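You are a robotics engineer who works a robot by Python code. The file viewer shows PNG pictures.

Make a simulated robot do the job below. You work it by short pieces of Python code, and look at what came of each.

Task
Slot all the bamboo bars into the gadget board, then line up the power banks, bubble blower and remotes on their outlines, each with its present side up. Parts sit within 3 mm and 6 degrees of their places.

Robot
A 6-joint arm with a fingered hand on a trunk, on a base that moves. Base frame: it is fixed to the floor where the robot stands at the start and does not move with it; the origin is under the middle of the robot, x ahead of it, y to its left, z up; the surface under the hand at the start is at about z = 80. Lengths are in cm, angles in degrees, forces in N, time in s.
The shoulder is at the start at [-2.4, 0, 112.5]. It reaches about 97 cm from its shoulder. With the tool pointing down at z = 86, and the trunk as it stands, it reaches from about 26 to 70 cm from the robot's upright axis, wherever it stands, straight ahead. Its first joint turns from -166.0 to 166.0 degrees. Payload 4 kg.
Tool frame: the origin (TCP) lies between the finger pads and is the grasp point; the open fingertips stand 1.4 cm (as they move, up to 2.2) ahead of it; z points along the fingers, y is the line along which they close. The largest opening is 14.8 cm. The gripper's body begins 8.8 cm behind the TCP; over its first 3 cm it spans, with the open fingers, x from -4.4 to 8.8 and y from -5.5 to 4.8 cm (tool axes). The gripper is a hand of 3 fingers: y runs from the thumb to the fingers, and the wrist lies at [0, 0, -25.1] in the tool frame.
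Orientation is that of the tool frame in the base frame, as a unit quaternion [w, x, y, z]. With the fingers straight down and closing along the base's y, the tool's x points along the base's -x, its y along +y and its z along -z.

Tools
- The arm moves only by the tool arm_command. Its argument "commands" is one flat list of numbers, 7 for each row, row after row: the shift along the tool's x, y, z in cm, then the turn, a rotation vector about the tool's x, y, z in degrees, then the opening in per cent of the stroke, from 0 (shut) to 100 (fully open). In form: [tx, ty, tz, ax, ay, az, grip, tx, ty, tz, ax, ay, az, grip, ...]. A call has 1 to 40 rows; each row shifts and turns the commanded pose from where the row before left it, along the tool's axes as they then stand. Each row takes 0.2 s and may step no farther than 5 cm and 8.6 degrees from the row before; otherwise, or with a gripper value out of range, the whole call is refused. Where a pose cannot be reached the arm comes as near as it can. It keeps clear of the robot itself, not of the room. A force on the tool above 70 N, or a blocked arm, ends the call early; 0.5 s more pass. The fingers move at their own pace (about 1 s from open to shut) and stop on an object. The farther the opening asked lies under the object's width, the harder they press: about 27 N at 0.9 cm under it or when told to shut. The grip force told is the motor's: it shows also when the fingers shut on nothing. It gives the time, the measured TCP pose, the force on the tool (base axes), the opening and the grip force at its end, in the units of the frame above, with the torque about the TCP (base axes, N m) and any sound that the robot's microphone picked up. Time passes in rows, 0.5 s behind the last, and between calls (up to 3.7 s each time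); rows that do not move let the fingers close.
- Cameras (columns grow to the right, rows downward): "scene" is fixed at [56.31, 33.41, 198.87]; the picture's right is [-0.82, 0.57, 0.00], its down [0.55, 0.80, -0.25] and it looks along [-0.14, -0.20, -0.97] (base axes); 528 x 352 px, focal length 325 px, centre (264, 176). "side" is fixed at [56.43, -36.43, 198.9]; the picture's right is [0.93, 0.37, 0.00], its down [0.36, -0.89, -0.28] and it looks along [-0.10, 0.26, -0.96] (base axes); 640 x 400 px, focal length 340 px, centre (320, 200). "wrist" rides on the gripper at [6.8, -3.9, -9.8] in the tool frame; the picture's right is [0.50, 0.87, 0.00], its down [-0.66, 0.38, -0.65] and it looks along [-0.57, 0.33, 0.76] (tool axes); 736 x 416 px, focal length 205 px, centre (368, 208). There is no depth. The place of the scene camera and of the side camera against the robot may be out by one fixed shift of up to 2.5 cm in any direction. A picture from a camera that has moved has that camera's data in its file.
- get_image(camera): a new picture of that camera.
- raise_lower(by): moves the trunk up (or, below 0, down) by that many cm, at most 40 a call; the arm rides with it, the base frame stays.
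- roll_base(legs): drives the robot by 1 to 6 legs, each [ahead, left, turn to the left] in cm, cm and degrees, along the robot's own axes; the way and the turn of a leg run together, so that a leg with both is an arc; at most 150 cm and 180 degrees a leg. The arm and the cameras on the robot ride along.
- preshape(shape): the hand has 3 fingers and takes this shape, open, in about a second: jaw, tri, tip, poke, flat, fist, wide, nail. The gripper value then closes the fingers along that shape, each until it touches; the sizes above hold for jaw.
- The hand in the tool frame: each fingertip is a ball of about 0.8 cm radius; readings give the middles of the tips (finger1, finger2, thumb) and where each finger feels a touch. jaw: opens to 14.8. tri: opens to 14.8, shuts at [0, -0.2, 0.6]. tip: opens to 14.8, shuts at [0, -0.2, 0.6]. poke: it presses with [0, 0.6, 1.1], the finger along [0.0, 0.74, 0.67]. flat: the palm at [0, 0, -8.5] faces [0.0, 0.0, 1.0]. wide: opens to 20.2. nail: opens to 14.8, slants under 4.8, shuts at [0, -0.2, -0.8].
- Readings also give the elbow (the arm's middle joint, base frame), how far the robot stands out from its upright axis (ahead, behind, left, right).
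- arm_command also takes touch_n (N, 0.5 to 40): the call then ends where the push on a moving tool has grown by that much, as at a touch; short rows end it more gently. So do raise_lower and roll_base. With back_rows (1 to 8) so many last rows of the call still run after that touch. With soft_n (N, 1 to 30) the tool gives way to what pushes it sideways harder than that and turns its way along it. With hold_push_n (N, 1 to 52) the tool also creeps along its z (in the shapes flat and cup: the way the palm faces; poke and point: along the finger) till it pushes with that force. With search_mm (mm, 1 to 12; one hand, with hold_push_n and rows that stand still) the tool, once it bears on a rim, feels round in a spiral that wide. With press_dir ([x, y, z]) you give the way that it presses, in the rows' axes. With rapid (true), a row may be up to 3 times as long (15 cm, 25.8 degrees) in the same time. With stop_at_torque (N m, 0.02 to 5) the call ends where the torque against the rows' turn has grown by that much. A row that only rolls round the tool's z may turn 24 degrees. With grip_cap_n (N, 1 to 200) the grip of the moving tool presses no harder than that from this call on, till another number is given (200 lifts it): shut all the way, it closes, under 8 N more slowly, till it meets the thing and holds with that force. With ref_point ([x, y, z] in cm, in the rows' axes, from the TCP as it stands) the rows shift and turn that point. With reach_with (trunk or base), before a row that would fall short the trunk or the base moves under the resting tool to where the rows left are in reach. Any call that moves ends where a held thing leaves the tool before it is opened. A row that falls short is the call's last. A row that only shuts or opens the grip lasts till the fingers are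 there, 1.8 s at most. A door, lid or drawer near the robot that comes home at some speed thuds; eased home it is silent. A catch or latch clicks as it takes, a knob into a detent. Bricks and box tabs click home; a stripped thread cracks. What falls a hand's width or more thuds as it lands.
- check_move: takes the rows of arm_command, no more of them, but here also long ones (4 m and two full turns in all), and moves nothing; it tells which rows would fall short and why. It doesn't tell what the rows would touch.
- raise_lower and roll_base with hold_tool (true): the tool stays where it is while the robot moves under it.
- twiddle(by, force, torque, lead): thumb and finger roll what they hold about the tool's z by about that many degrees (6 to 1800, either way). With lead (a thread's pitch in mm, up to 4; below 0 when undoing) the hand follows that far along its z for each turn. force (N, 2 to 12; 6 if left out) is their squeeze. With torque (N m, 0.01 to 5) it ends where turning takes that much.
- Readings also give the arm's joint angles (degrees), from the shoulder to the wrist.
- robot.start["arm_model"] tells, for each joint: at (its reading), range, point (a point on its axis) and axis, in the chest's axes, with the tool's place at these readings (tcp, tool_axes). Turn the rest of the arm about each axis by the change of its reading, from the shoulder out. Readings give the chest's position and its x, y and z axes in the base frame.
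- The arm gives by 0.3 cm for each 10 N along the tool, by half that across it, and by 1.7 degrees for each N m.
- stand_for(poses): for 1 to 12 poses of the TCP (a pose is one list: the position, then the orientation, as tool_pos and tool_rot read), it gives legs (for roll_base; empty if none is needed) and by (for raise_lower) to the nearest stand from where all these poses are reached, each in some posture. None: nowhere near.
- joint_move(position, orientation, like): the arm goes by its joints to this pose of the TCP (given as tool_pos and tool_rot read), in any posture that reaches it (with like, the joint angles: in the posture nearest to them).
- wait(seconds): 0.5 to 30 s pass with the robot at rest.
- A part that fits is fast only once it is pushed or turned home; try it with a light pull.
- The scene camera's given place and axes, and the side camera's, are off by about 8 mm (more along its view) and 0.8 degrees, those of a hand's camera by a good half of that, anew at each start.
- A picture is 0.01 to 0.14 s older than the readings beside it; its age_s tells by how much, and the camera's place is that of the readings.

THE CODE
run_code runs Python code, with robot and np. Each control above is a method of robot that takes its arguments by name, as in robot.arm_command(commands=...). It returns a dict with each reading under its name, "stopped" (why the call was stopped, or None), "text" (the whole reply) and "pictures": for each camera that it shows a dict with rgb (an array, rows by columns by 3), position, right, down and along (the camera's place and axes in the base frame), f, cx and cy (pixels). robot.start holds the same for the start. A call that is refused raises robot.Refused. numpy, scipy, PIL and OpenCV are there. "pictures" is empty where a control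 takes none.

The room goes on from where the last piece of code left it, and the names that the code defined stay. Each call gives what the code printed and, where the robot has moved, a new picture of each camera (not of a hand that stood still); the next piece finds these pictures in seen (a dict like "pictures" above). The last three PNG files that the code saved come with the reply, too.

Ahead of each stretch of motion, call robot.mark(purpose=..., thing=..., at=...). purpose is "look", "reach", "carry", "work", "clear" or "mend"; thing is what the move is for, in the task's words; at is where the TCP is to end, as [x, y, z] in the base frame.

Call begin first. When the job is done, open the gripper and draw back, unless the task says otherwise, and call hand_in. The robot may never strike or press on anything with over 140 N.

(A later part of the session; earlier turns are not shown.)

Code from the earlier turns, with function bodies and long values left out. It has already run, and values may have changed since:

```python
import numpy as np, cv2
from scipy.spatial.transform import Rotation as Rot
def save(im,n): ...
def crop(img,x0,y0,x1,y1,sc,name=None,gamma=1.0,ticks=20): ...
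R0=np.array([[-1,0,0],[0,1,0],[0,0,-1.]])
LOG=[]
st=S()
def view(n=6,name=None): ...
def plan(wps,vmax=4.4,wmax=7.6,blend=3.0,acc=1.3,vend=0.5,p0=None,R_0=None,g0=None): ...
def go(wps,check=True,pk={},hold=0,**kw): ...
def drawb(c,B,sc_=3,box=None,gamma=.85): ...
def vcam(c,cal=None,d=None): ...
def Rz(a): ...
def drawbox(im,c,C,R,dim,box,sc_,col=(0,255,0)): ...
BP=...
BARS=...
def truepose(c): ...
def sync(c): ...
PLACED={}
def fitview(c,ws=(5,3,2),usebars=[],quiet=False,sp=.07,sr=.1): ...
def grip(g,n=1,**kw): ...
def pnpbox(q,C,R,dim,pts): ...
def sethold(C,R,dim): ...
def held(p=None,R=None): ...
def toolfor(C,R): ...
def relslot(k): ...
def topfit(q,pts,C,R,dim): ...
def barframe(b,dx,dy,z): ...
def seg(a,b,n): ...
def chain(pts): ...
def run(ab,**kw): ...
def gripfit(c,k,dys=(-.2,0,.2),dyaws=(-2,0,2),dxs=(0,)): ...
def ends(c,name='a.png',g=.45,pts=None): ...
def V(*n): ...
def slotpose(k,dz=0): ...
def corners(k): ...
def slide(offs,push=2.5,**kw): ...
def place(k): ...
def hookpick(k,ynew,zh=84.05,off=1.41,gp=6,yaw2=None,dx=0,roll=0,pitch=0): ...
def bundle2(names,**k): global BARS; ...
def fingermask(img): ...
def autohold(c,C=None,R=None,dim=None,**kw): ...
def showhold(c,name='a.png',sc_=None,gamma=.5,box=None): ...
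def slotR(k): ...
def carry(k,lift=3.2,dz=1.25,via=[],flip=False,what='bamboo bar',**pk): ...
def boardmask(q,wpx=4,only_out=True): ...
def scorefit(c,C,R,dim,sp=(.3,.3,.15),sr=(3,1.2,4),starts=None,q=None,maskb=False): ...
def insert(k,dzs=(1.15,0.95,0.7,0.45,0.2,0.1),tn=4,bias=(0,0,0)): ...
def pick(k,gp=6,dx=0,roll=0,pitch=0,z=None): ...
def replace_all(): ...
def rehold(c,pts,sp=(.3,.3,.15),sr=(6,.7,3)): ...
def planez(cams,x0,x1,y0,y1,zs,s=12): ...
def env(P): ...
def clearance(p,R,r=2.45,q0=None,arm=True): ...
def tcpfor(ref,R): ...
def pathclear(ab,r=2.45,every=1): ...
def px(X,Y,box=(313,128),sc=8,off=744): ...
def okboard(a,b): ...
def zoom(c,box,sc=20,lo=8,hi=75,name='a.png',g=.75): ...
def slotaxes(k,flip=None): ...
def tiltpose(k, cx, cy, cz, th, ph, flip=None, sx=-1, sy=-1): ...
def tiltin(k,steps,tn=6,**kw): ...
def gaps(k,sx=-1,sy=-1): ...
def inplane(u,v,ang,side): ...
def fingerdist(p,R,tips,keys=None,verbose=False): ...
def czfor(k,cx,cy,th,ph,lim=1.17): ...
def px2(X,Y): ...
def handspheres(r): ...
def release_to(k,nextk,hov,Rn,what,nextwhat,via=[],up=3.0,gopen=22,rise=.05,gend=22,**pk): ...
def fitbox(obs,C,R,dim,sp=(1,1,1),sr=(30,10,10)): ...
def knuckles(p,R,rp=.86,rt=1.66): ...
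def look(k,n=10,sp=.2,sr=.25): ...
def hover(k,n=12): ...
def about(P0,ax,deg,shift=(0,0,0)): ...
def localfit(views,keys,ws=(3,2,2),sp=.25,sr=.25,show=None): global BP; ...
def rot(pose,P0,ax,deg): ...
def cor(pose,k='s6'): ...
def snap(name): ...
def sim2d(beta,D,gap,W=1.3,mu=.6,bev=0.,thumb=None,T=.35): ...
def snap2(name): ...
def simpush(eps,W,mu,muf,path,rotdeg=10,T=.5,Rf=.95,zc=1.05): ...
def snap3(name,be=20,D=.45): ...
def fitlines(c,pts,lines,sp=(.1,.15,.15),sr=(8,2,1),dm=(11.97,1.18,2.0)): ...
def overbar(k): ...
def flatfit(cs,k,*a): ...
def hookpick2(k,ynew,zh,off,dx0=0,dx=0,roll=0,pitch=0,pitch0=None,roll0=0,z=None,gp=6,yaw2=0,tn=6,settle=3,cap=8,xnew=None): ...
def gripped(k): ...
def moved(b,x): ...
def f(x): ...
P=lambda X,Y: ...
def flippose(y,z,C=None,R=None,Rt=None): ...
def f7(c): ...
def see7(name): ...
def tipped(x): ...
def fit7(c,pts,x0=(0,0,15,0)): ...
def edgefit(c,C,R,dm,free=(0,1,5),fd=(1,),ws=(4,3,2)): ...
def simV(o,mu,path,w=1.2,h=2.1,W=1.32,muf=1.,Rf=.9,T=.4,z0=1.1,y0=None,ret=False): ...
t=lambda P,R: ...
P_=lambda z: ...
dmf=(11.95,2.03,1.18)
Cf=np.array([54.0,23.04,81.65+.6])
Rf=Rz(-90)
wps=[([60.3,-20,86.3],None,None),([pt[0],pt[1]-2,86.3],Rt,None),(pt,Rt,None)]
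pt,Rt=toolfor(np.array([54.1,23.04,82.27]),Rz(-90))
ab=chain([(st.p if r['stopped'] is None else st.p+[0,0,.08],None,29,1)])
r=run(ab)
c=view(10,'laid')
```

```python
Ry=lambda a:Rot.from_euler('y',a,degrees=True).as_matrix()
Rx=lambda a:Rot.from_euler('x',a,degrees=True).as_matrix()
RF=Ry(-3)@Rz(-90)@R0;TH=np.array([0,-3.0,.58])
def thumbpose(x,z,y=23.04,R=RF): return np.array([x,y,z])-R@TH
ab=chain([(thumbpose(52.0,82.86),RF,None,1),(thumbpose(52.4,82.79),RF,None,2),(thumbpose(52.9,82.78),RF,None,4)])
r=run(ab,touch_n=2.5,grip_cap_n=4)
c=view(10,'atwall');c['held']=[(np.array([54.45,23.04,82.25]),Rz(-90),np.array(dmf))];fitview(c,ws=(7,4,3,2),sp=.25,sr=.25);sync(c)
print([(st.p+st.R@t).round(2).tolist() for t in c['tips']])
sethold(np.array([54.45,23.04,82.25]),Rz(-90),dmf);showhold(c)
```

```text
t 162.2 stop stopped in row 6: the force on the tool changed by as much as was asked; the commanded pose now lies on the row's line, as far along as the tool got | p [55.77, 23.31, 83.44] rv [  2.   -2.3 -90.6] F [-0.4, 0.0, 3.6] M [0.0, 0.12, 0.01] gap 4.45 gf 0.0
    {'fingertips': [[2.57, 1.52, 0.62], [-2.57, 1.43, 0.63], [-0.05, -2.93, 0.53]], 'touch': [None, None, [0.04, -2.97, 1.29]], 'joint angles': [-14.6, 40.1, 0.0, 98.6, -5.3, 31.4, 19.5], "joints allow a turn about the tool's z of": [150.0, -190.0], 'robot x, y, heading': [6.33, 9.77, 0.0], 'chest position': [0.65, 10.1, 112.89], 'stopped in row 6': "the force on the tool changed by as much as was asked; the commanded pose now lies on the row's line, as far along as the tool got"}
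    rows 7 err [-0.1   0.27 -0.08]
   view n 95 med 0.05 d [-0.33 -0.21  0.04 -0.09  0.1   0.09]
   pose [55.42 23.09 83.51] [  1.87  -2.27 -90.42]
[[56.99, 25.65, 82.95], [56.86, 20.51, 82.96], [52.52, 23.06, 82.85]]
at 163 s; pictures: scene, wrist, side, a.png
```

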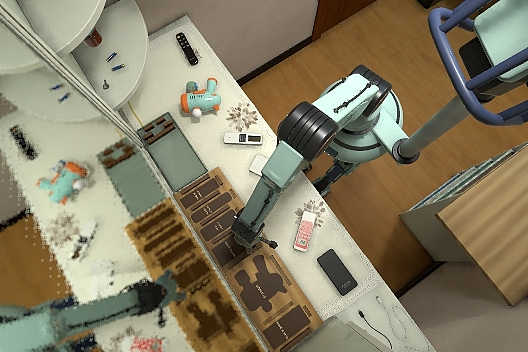

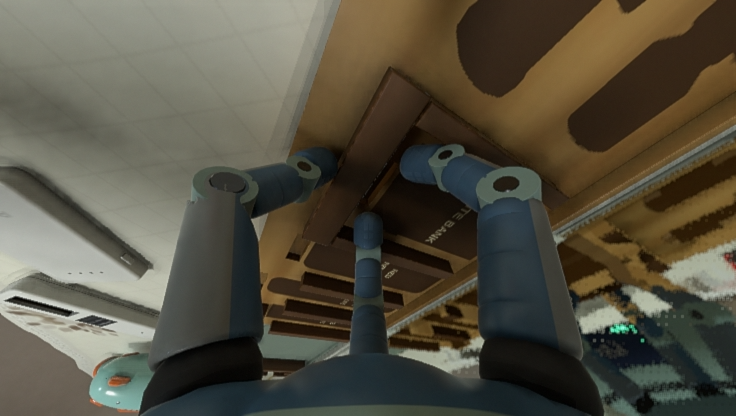

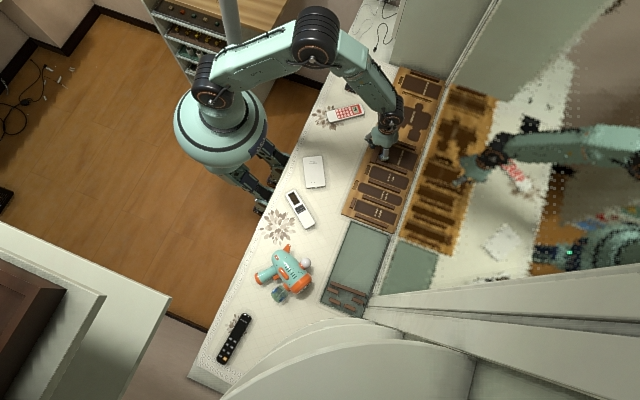

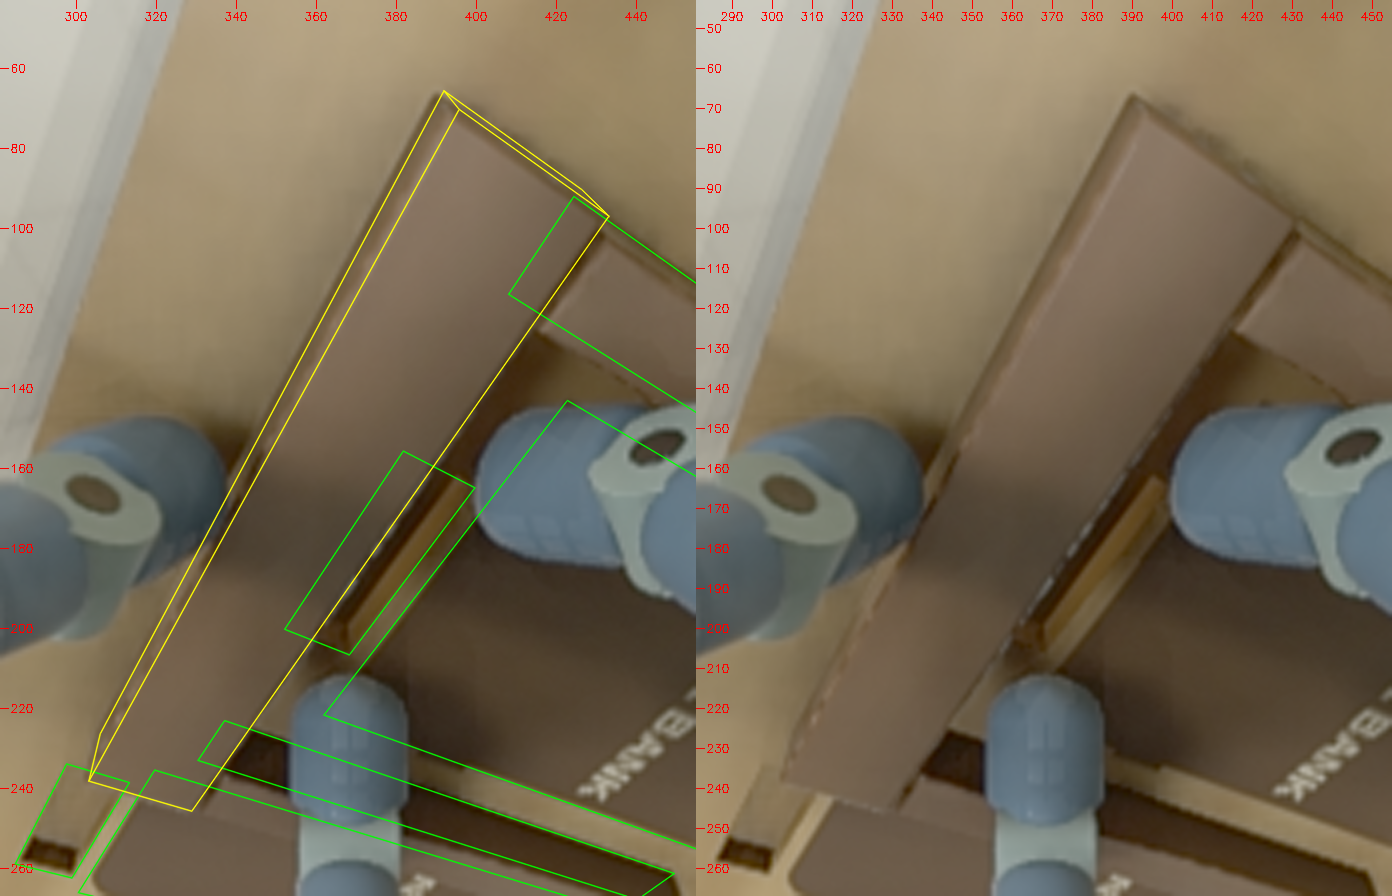

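```python
def rel(ds,g=None,**kw):
    # cumulative base-frame shifts from the commanded pose
    ab=[(st.p+np.array(d,float),st.R,st.grip if g is None else g) for d in ds]
    return run(ab,**kw)
r=rel([(.1,0,.13),(.27,0,.16),(.27,0,.16),(.27,0,.16)])
```

```text
t 165.1 stop None | p [56.01, 23.28, 83.52] rv [  2.   -2.3 -90.5] F [-1.9, -0.5, 1.4] M [0.02, 0.06, -0.01] gap 4.55 gf 0.0
    {'mean force': [-0.86, -0.3, 1.83], 'fingertips': [[2.57, 1.52, 0.62], [-2.57, 1.43, 0.63], [0.02, -3.09, 0.68]], 'touch': [None, None, [0.19, -3.03, 1.19]], 'joint angles': [-14.5, 40.2, 0.0, 98.0, -5.2, 31.8, 19.2], "joints allow a turn about the tool's z of": [150.0, -190.0], 'robot x, y, heading': [6.33, 9.77, 0.0], 'chest position': [0.65, 10.11, 112.89]}
    rows 4 err [ 0.32  0.19 -0.15]
at 165 s; pictures: scene, wrist, side
```

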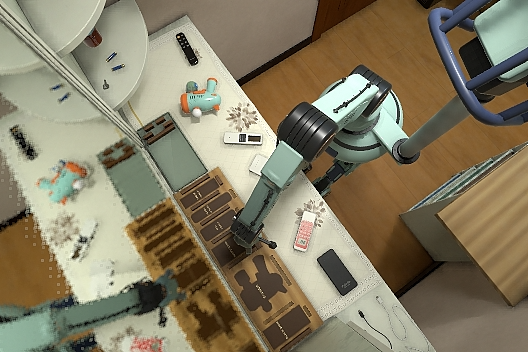

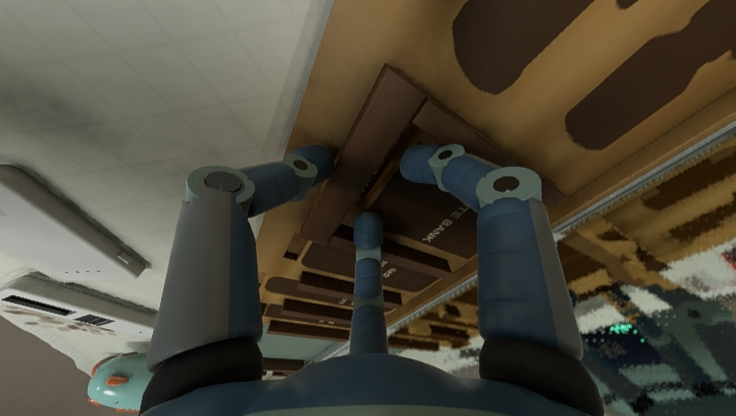

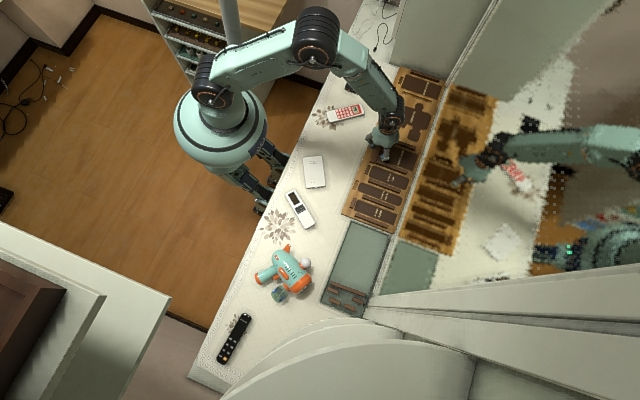

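```python
r=rel([(.08,0,.1),(.2,0,.13),(.2,0,.13),(.2,0,.13)])
c=view(10,'atwall2');c['held']=[held()];fitview(c,ws=(7,4,3,2),sp=.25,sr=.25);sync(c)
print([(st.p+st.R@t).round(2).tolist() for t in c['tips']])
sethold(np.array([54.45,23.04,82.25]),Rz(-90),dmf);showhold(c)
```

```text
t 166.2 stop None | p [56.03, 23.36, 83.62] rv [  2.   -2.3 -90.6] F [-3.6, -0.1, -0.1] M [0.0, 0.02, 0.01] gap 4.41 gf 0.0
    {'mean force': [-3.39, -0.18, -0.06], 'fingertips': [[2.57, 1.52, 0.62], [-2.57, 1.43, 0.63], [0.02, -3.09, 0.68]], 'touch': [None, None, [0.02, -2.51, 0.7]], 'joint angles': [-14.6, 40.2, 0.0, 97.8, -5.2, 32.1, 19.3], "joints allow a turn about the tool's z of": [150.0, -190.0], 'robot x, y, heading': [6.33, 9.77, 0.0], 'chest position': [0.63, 10.11, 112.89]}
    rows 4 err [-0.18  0.08 -0.03]
   view n 96 med 0.07 d [-0.25 -0.2  -0.01 -0.06  0.01  0.13]
   pose [55.77 23.16 83.69] [  1.94  -2.35 -90.4 ]
[[57.33, 25.71, 83.13], [57.21, 20.57, 83.14], [52.71, 23.2, 82.86]]
at 166 s; pictures: scene, wrist, side, a.png
```

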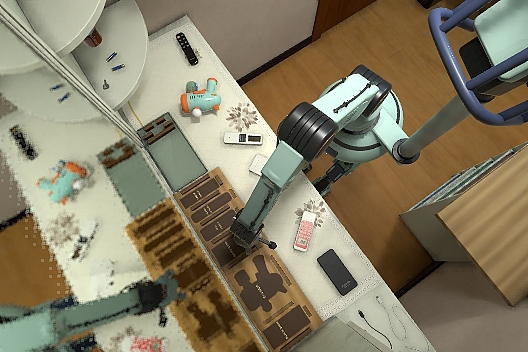

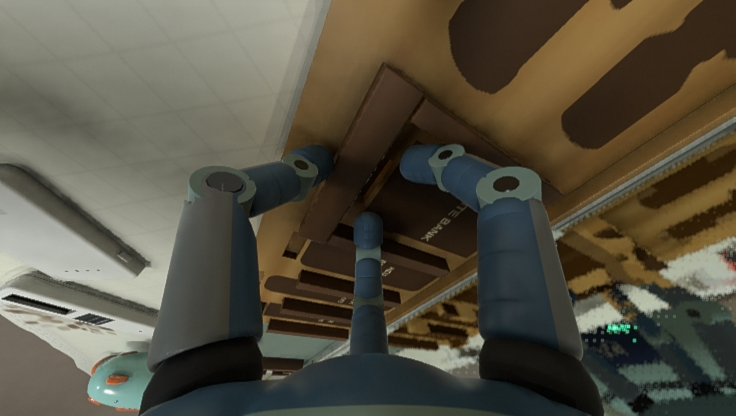

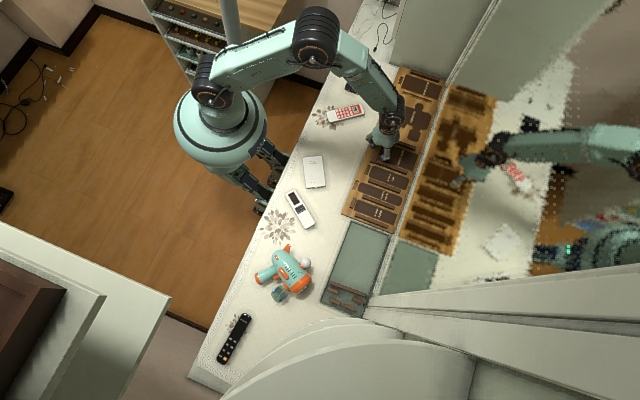

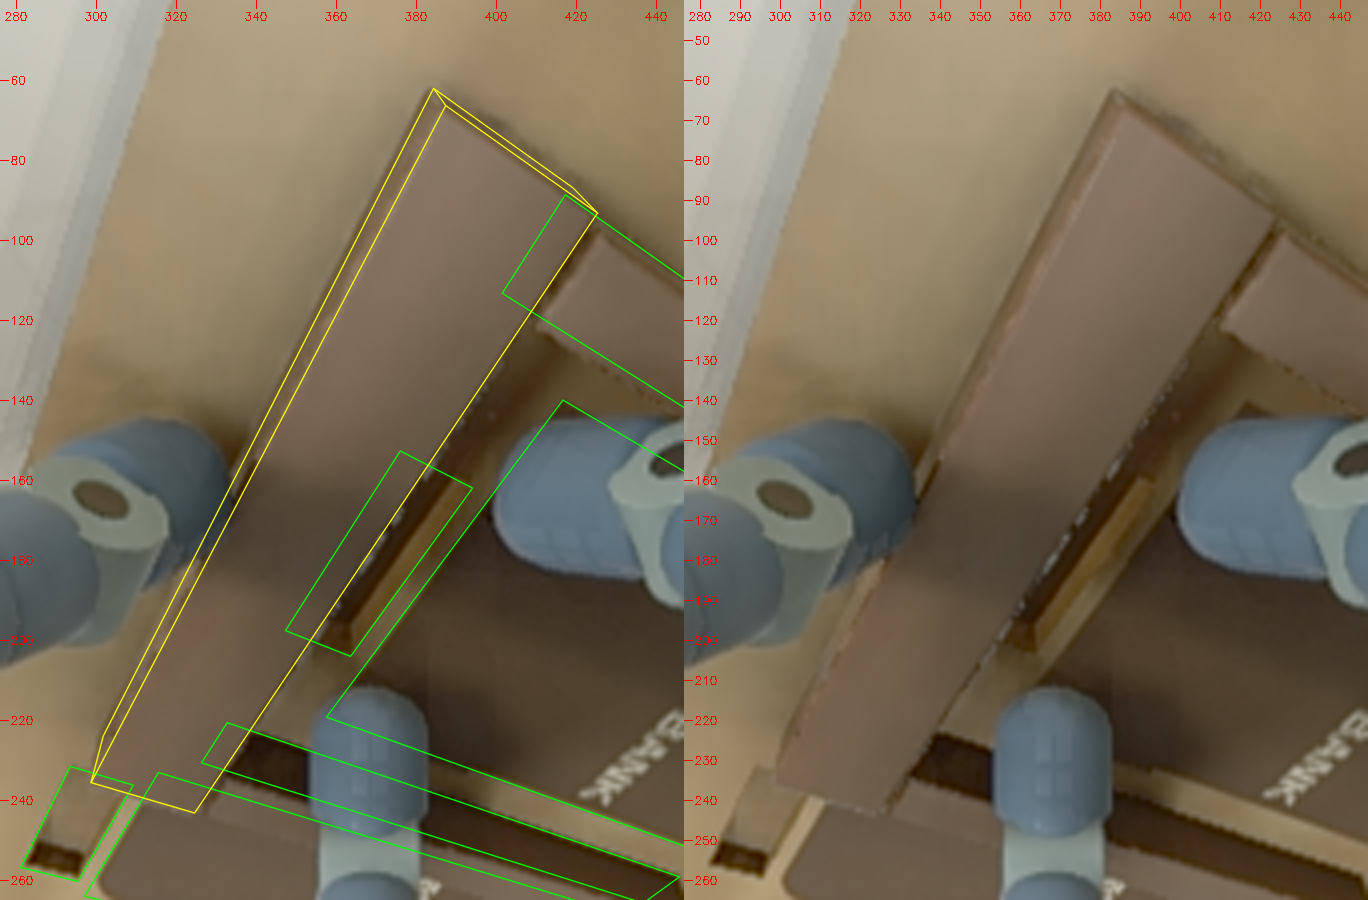

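```python
r=rel([(0,0,.17),(0,0,.35),(0.01,0,.55),(.04,0,.75),(.08,0,.93),(.15,0,1.1),(.25,0,1.26)])
c=view(10,'flip45');c['held']=[held()];fitview(c,ws=(7,4,3,2),sp=.25,sr=.25);sync(c)
print([(st.p+st.R@t).round(2).tolist() for t in c['tips']])
def flippose(th,xw=55.47):
    t=np.radians(th);W,T=2.03,1.18
    C=np.array([xw-T*np.sin(t)/2-W*np.cos(t)/2,23.04,81.65+W*np.sin(t)/2+T*np.cos(t)/2]);return C,Ry(th)@Rz(-90)
sethold(*flippose(42),dmf);showhold(c)
```

```text
t 167.9 stop None | p [56.13, 23.31, 84.93] rv [  1.9  -2.  -90.6] F [-6.5, 0.2, 1.0] M [-0.03, 0.05, 0.0] gap 4.31 gf 0.1
    {'fingertips': [[2.57, 1.52, 0.62], [-2.57, 1.43, 0.63], [0.0, -3.09, 0.73]], 'touch': [None, None, [-0.01, -2.52, 0.67]], 'joint angles': [-14.6, 39.0, 0.0, 97.4, -4.9, 33.8, 18.9], "joints allow a turn about the tool's z of": [150.0, -190.0], 'robot x, y, heading': [6.33, 9.77, 0.0], 'chest position': [0.54, 10.09, 112.89]}
    rows 7 err [ 0.11  0.15 -0.02]
   view n 103 med 0.14 d [-0.04 -0.09  0.12  0.03  0.44 -0.49]
   pose [56.13 23.27 85.08] [  1.56  -1.83 -91.03]
[[57.71, 25.81, 84.51], [57.53, 20.67, 84.51], [53.07, 23.32, 84.23]]
at 168 s; pictures: scene, wrist, side, a.png
```

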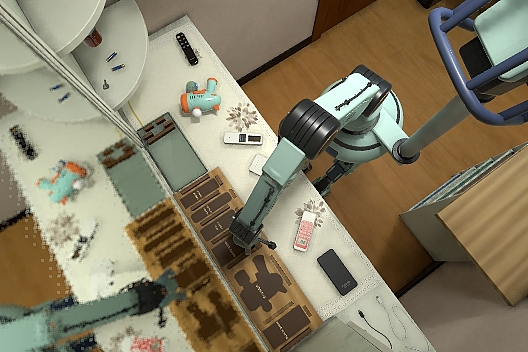

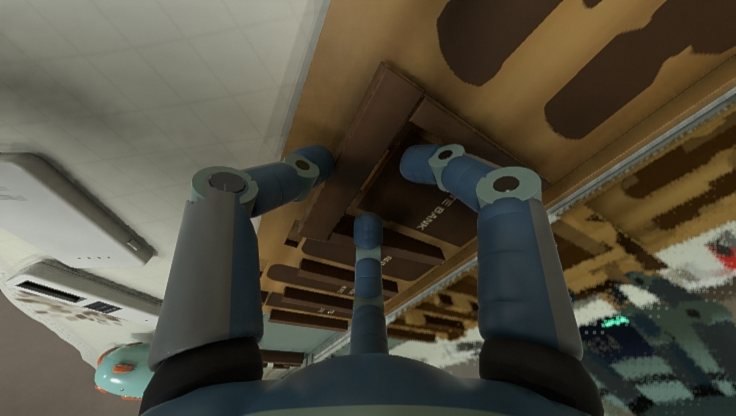

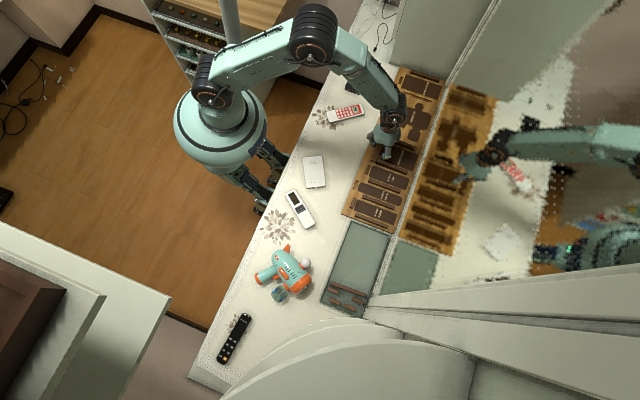

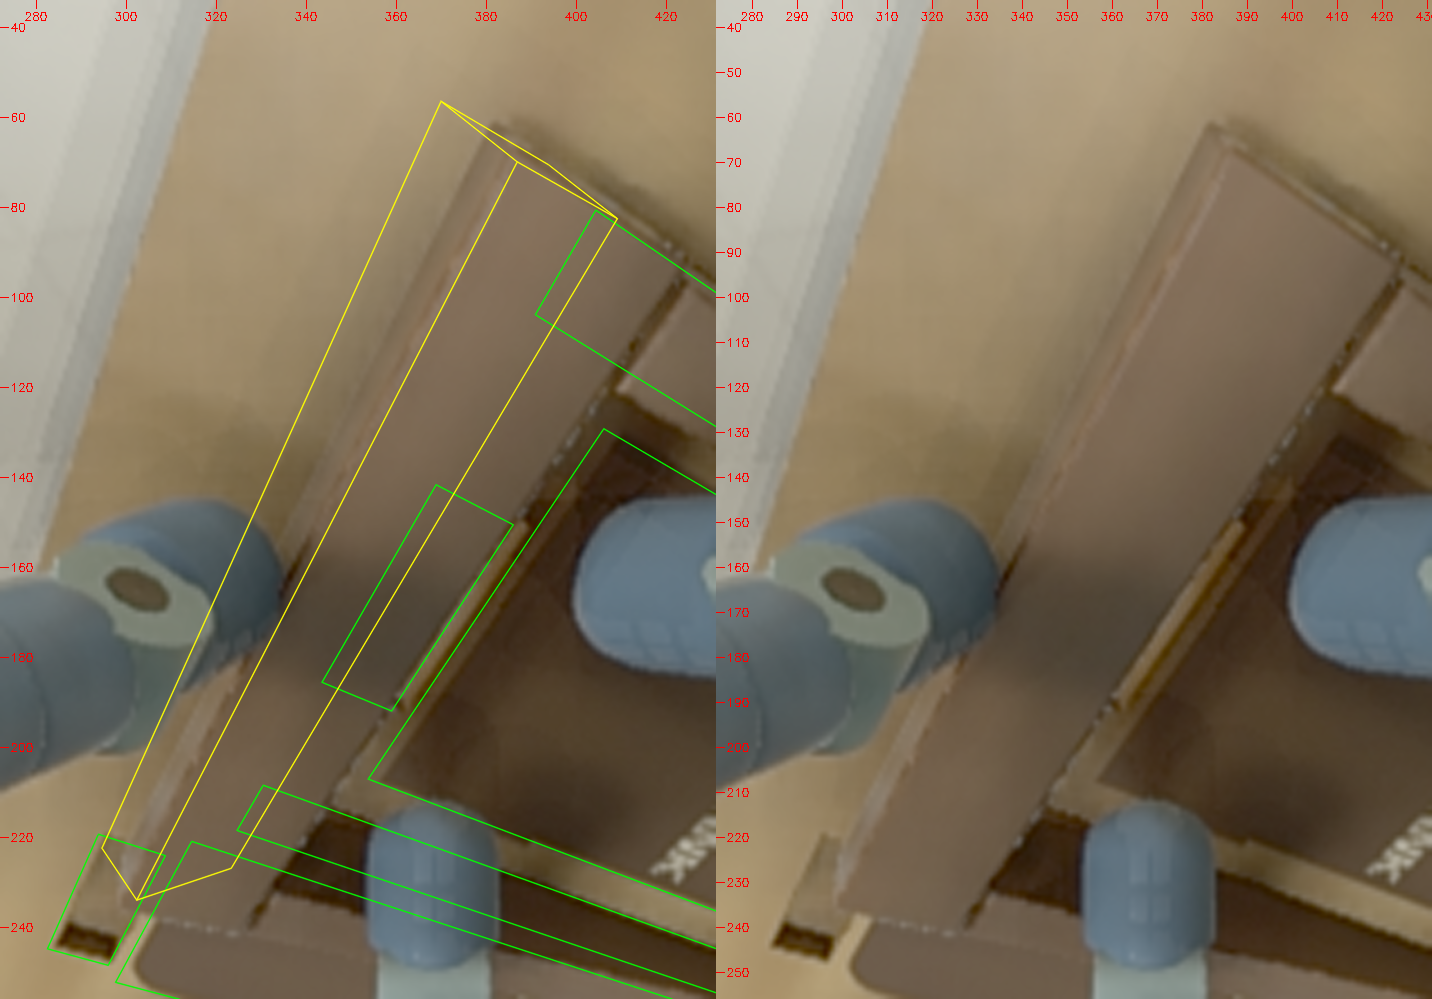

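```python
box=(260,40,600,320)
q=vcam(c);im=drawb(q,BP,4,box,.45)
for k in('s3','s4','s2'): drawbox(im,q,*PLACED[k],box,4,(255,0,255))
save(im,'a.png');save(crop(c['rgb'],*box,4,gamma=.45),'b.png')
c0=[x for x in LOG if x['name']=='atwall2'][-1]
q=vcam(c0);im=drawb(q,BP,4,box,.45)
for k in('s3','s4','s2'): drawbox(im,q,*PLACED[k],box,4,(255,0,255))
save(im,'c.png')
```

```text
at 168 s; pictures: a.png, b.png, c.png
```

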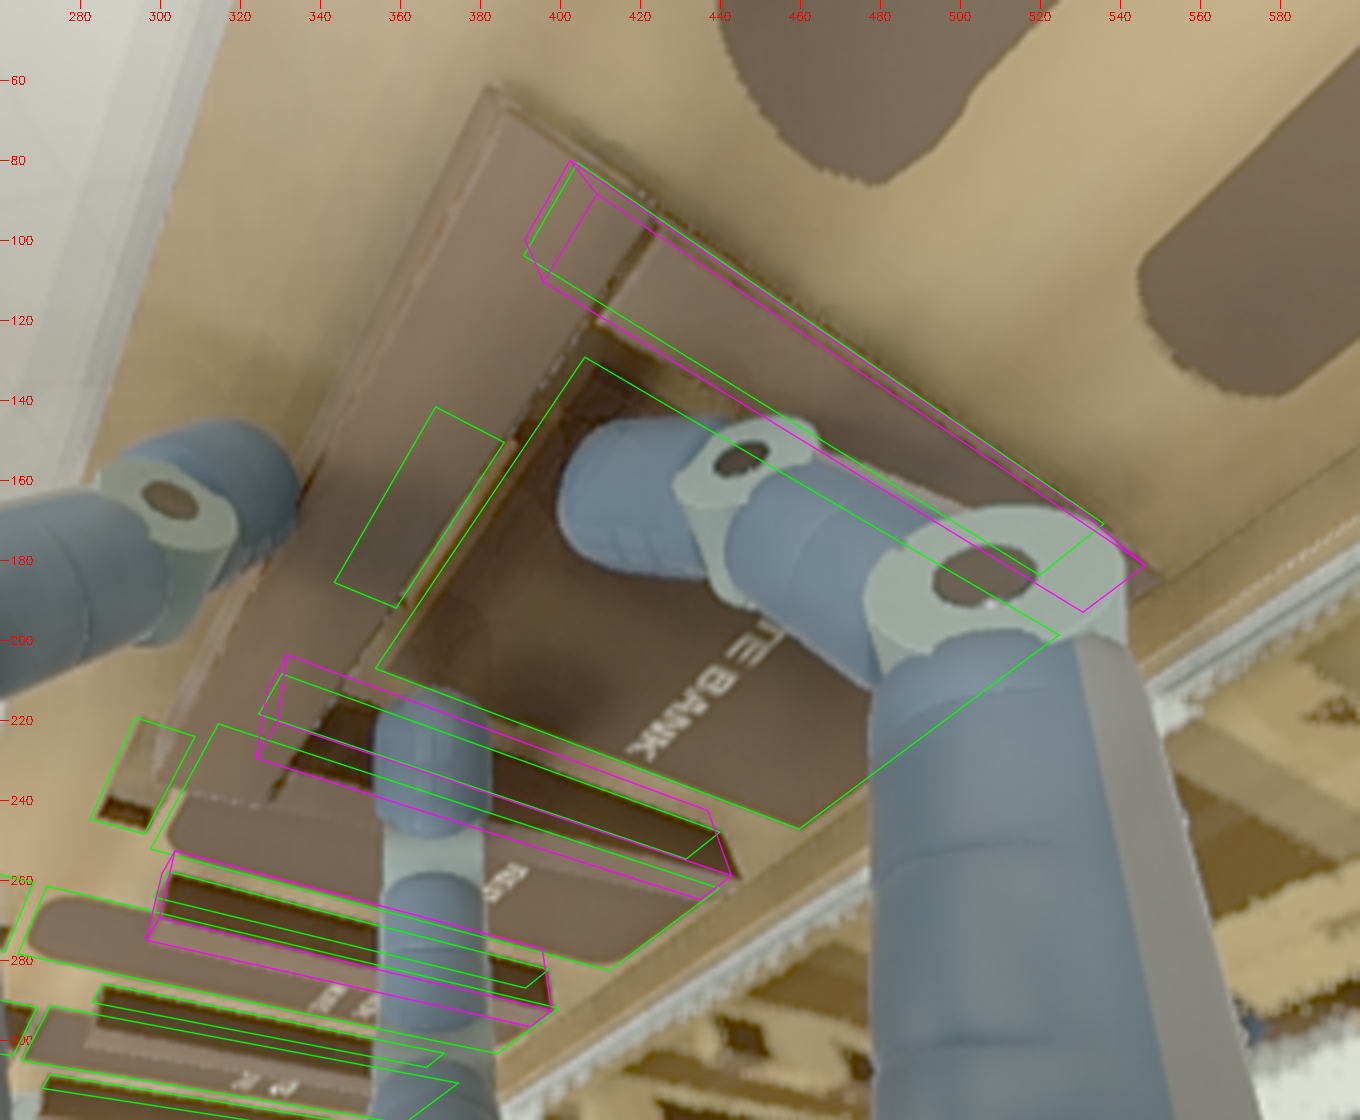

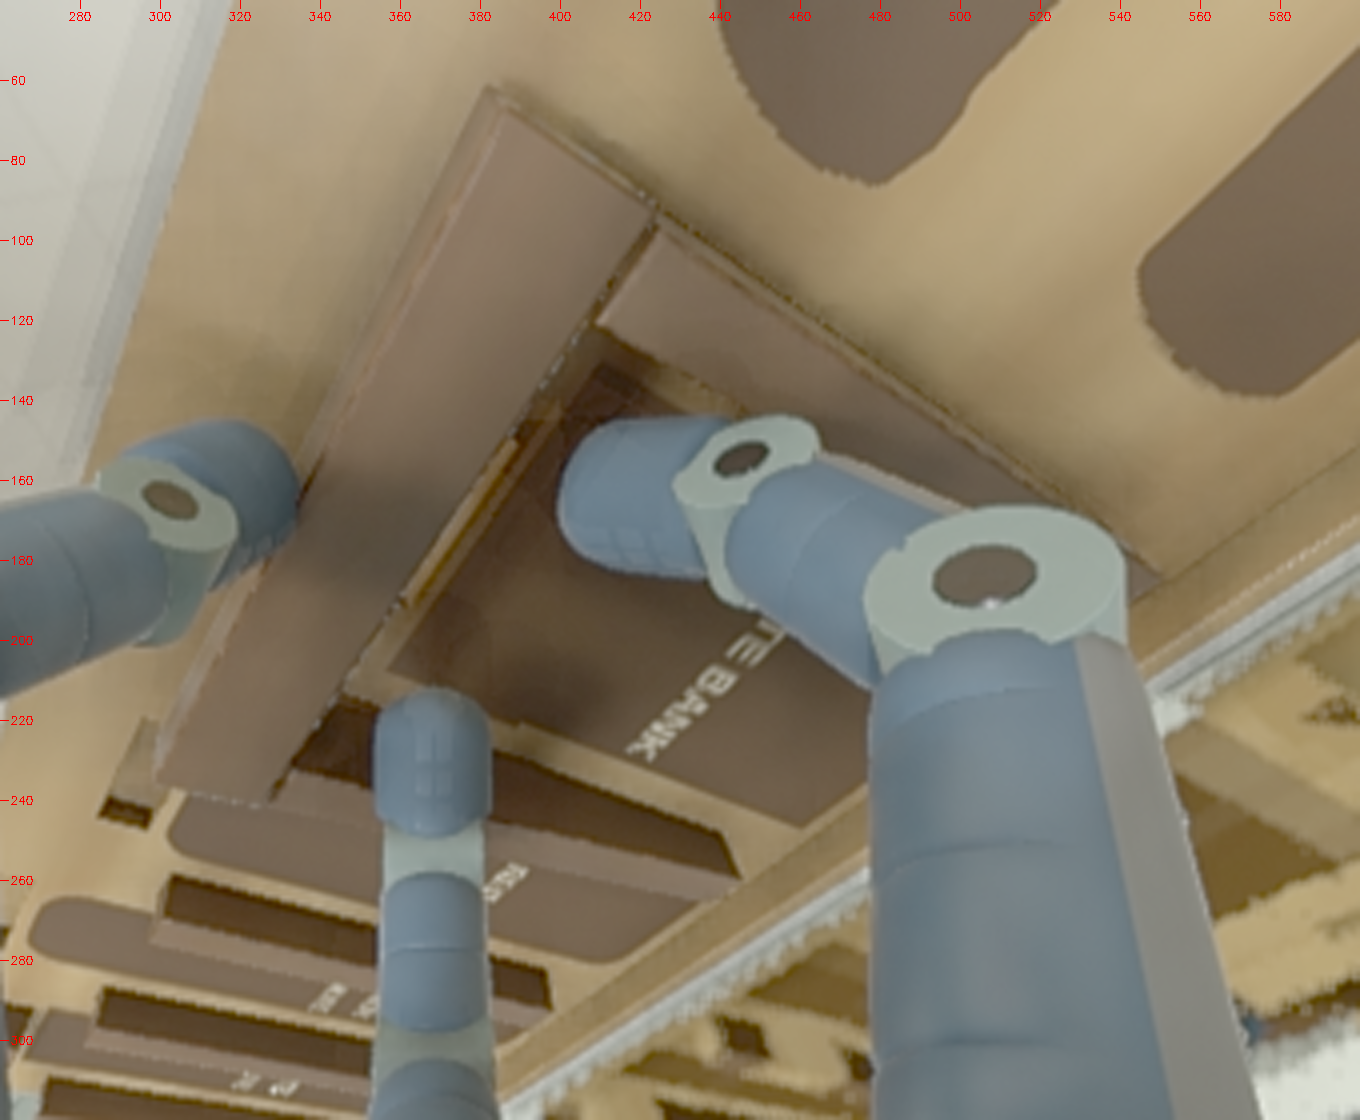

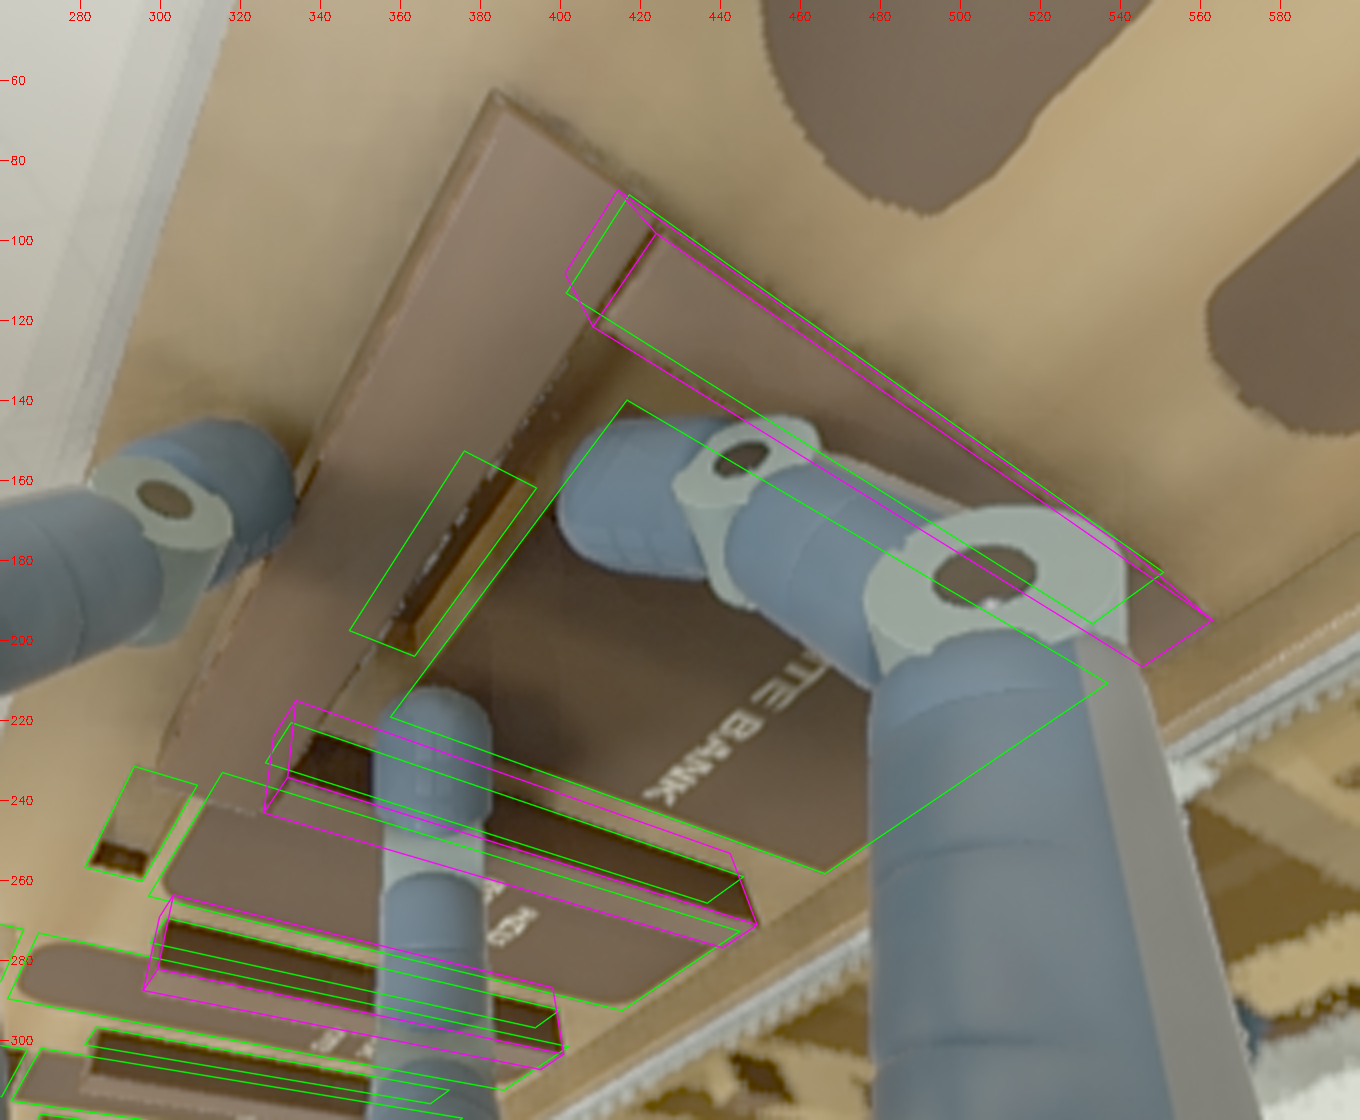

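```python
r=rel([(-.07,0,-.2),(-.15,0,-.42),(-.22,0,-.6),(-.29,0,-.71),(-.29,0,-.71),(-.29,0,-.71),(-.29,0,-.71)])
def flipview(name,th=None):
    global c
    c=view(10,name);c['held']=[flippose(0)+(np.array([12.5,3,3]),)]+[(PLACED[k][0]+[0,0,.5],PLACED[k][1],np.array([12.4,1.4,3.2])) for k in('s3','s4')]
    fitview(c,ws=(7,4,3,2),sp=.25,sr=.25);sync(c)
    print([(st.p+st.R@t).round(2).tolist() for t in c['tips']])
    box=(260,30,600,300);q=vcam(c);im=drawb(q,BP,4,box,.45)
    for k in('s3','s4','s2'): drawbox(im,q,*PLACED[k],box,4,(255,0,255))
    if th is not None: drawbox(im,q,*flippose(th),dmf,box,4,(255,255,0))
    save(im,'a.png');save(crop(c['rgb'],*box,4,gamma=.45),'b.png')
flipview('flip2',17)
```

```text
t 169.7 stop None | p [55.89, 23.31, 84.07] rv [  1.9  -2.  -90.6] F [-6.0, 0.7, 0.3] M [-0.01, 0.02, 0.0] gap 4.24 gf 0.0
    {'mean force': [-5.72, 0.28, 0.12], 'fingertips': [[2.57, 1.52, 0.62], [-2.57, 1.43, 0.63], [0.0, -2.9, 0.62]], 'touch': [None, None, [0.0, -2.29, 0.66]], 'joint angles': [-14.5, 39.6, 0.0, 98.0, -5.0, 32.7, 19.1], "joints allow a turn about the tool's z of": [150.0, -190.0], 'robot x, y, heading': [6.33, 9.77, 0.0], 'chest position': [0.56, 10.1, 112.89]}
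    rows 7 err [ 0.05  0.04 -0.3 ]
   view n 89 med 0.08 d [-0.25 -0.19  0.05 -0.07  0.03  0.04]
   pose [55.67 23.11 84.21] [  1.76  -2.19 -90.48]
[[57.24, 25.66, 83.65], [57.11, 20.52, 83.65], [52.8, 23.13, 83.46]]
at 170 s; pictures: scene, wrist, side, a.png, b.png
```

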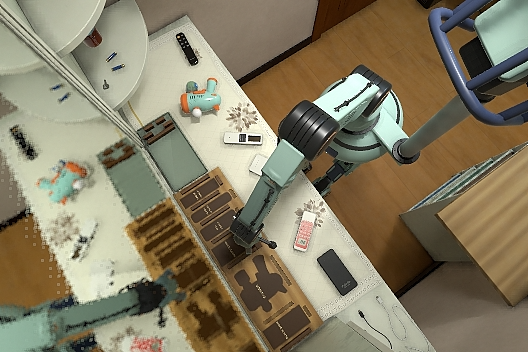

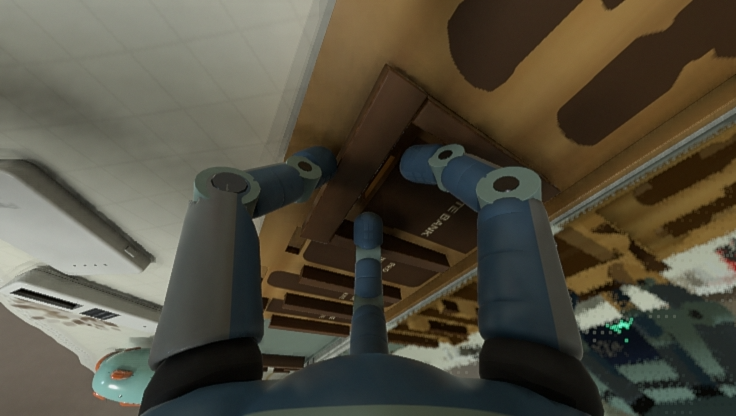

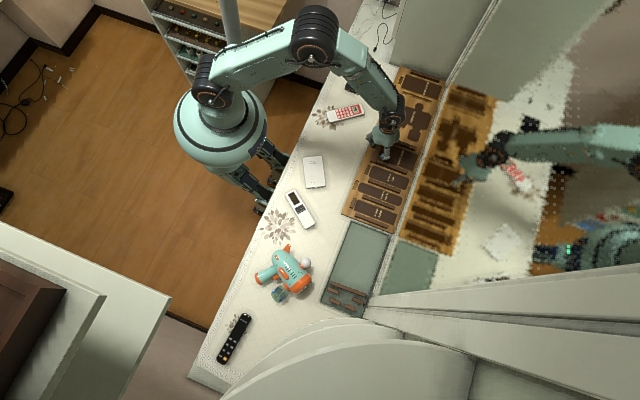

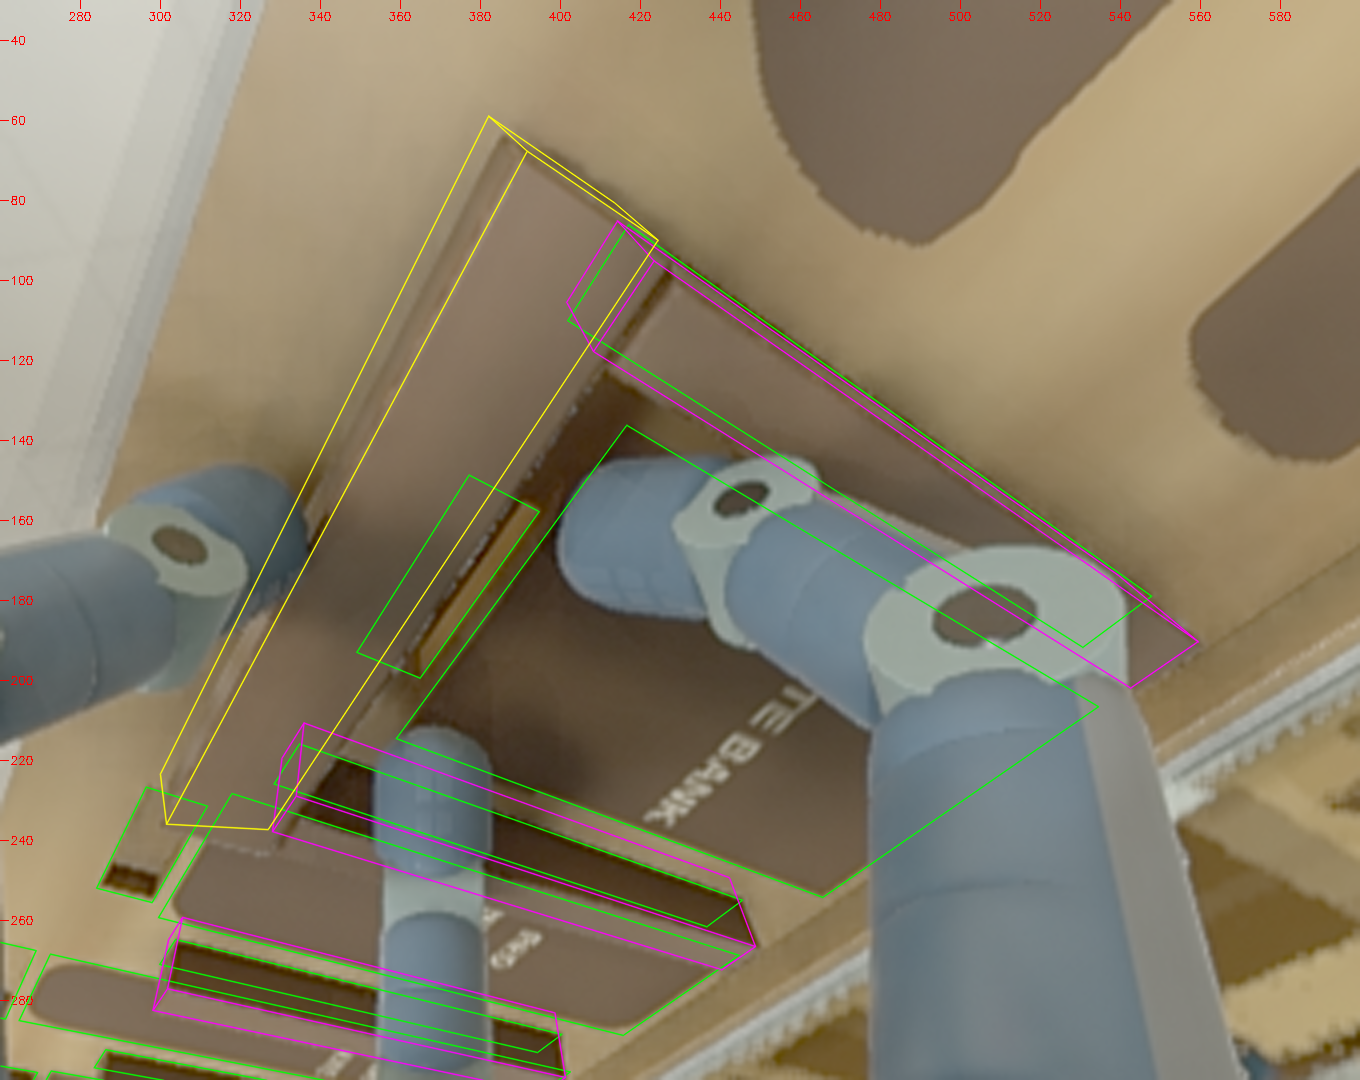

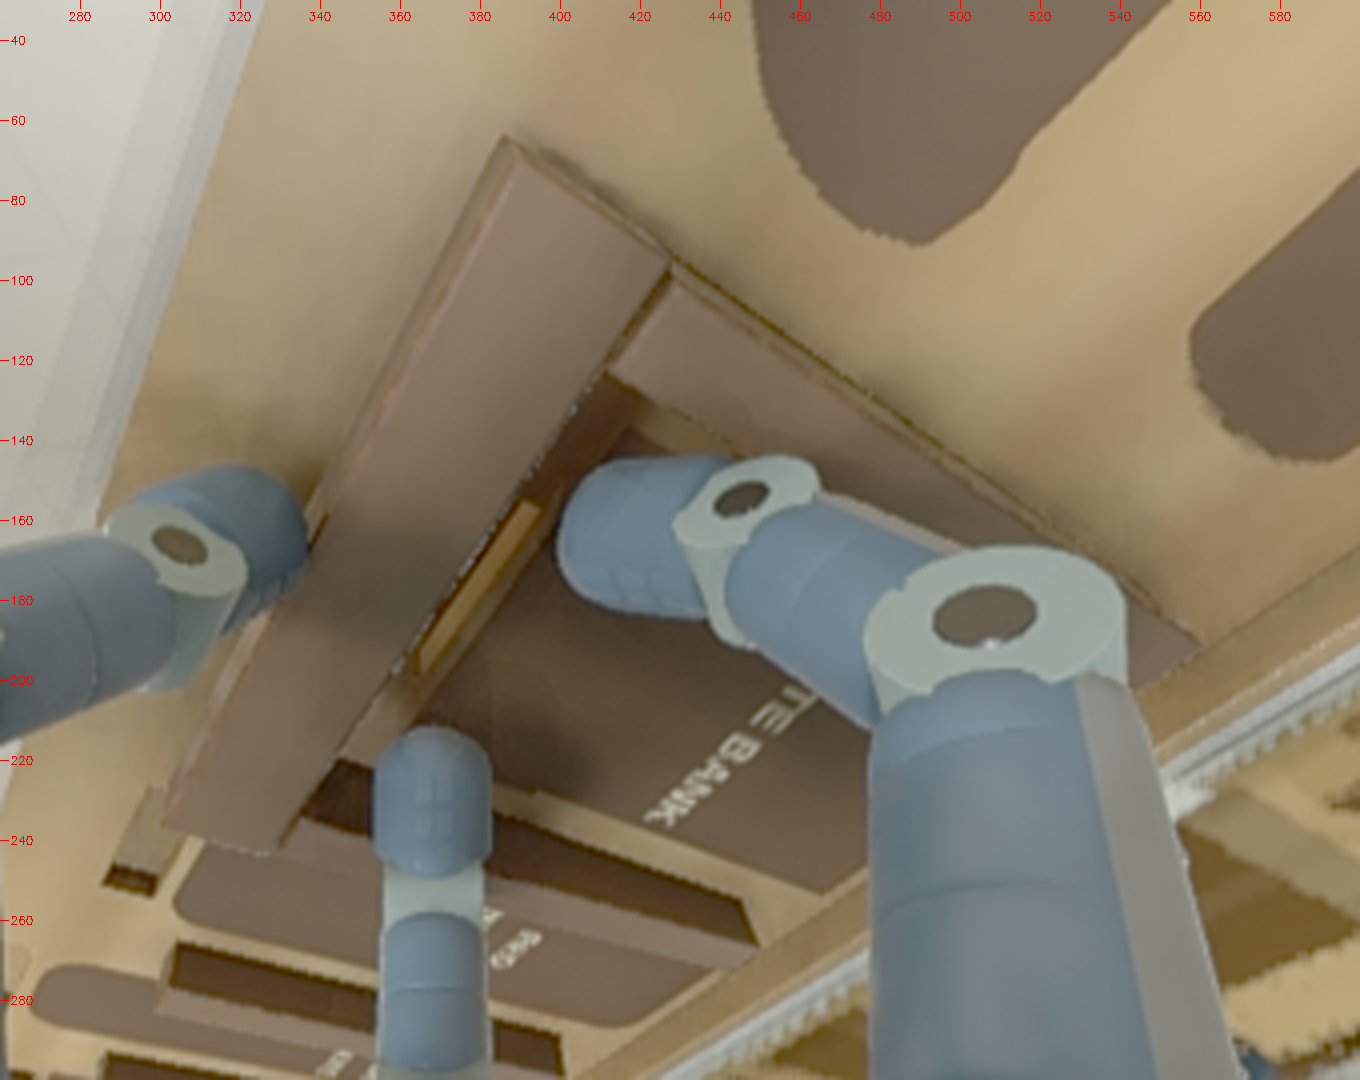

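```python
r=rel([(-.06,0,0),(-.06,0,0),(-.06,0,0),(-.06,0,0)])
flipview('flip3',17)
```

```text
t 170.9 stop None | p [55.91, 23.31, 84.07] rv [  1.9  -2.  -90.6] F [-5.0, 0.5, 0.4] M [-0.03, 0.04, -0.06] gap 4.52 gf 0.0
    {'mean force': [-5.23, 0.38, 0.29], 'fingertips': [[2.57, 1.52, 0.62], [-2.57, 1.43, 0.63], [-0.04, -2.89, 0.43]], 'touch': [None, None, [-0.02, -2.32, 0.68]], 'joint angles': [-14.5, 39.6, 0.0, 97.9, -5.0, 32.7, 19.1], "joints allow a turn about the tool's z of": [150.0, -190.0], 'robot x, y, heading': [6.33, 9.77, 0.0], 'chest position': [0.57, 10.1, 112.89]}
    rows 4 err [ 0.3   0.2  -0.14]
   view n 89 med 0.07 d [-0.25 -0.19  0.05 -0.07  0.    0.06]
   pose [55.69 23.1  84.21] [  1.79  -2.21 -90.46]
[[57.26, 25.65, 83.64], [57.13, 20.52, 83.65], [52.82, 23.08, 83.65]]
at 171 s; pictures: scene, wrist, side, a.png, b.png
```

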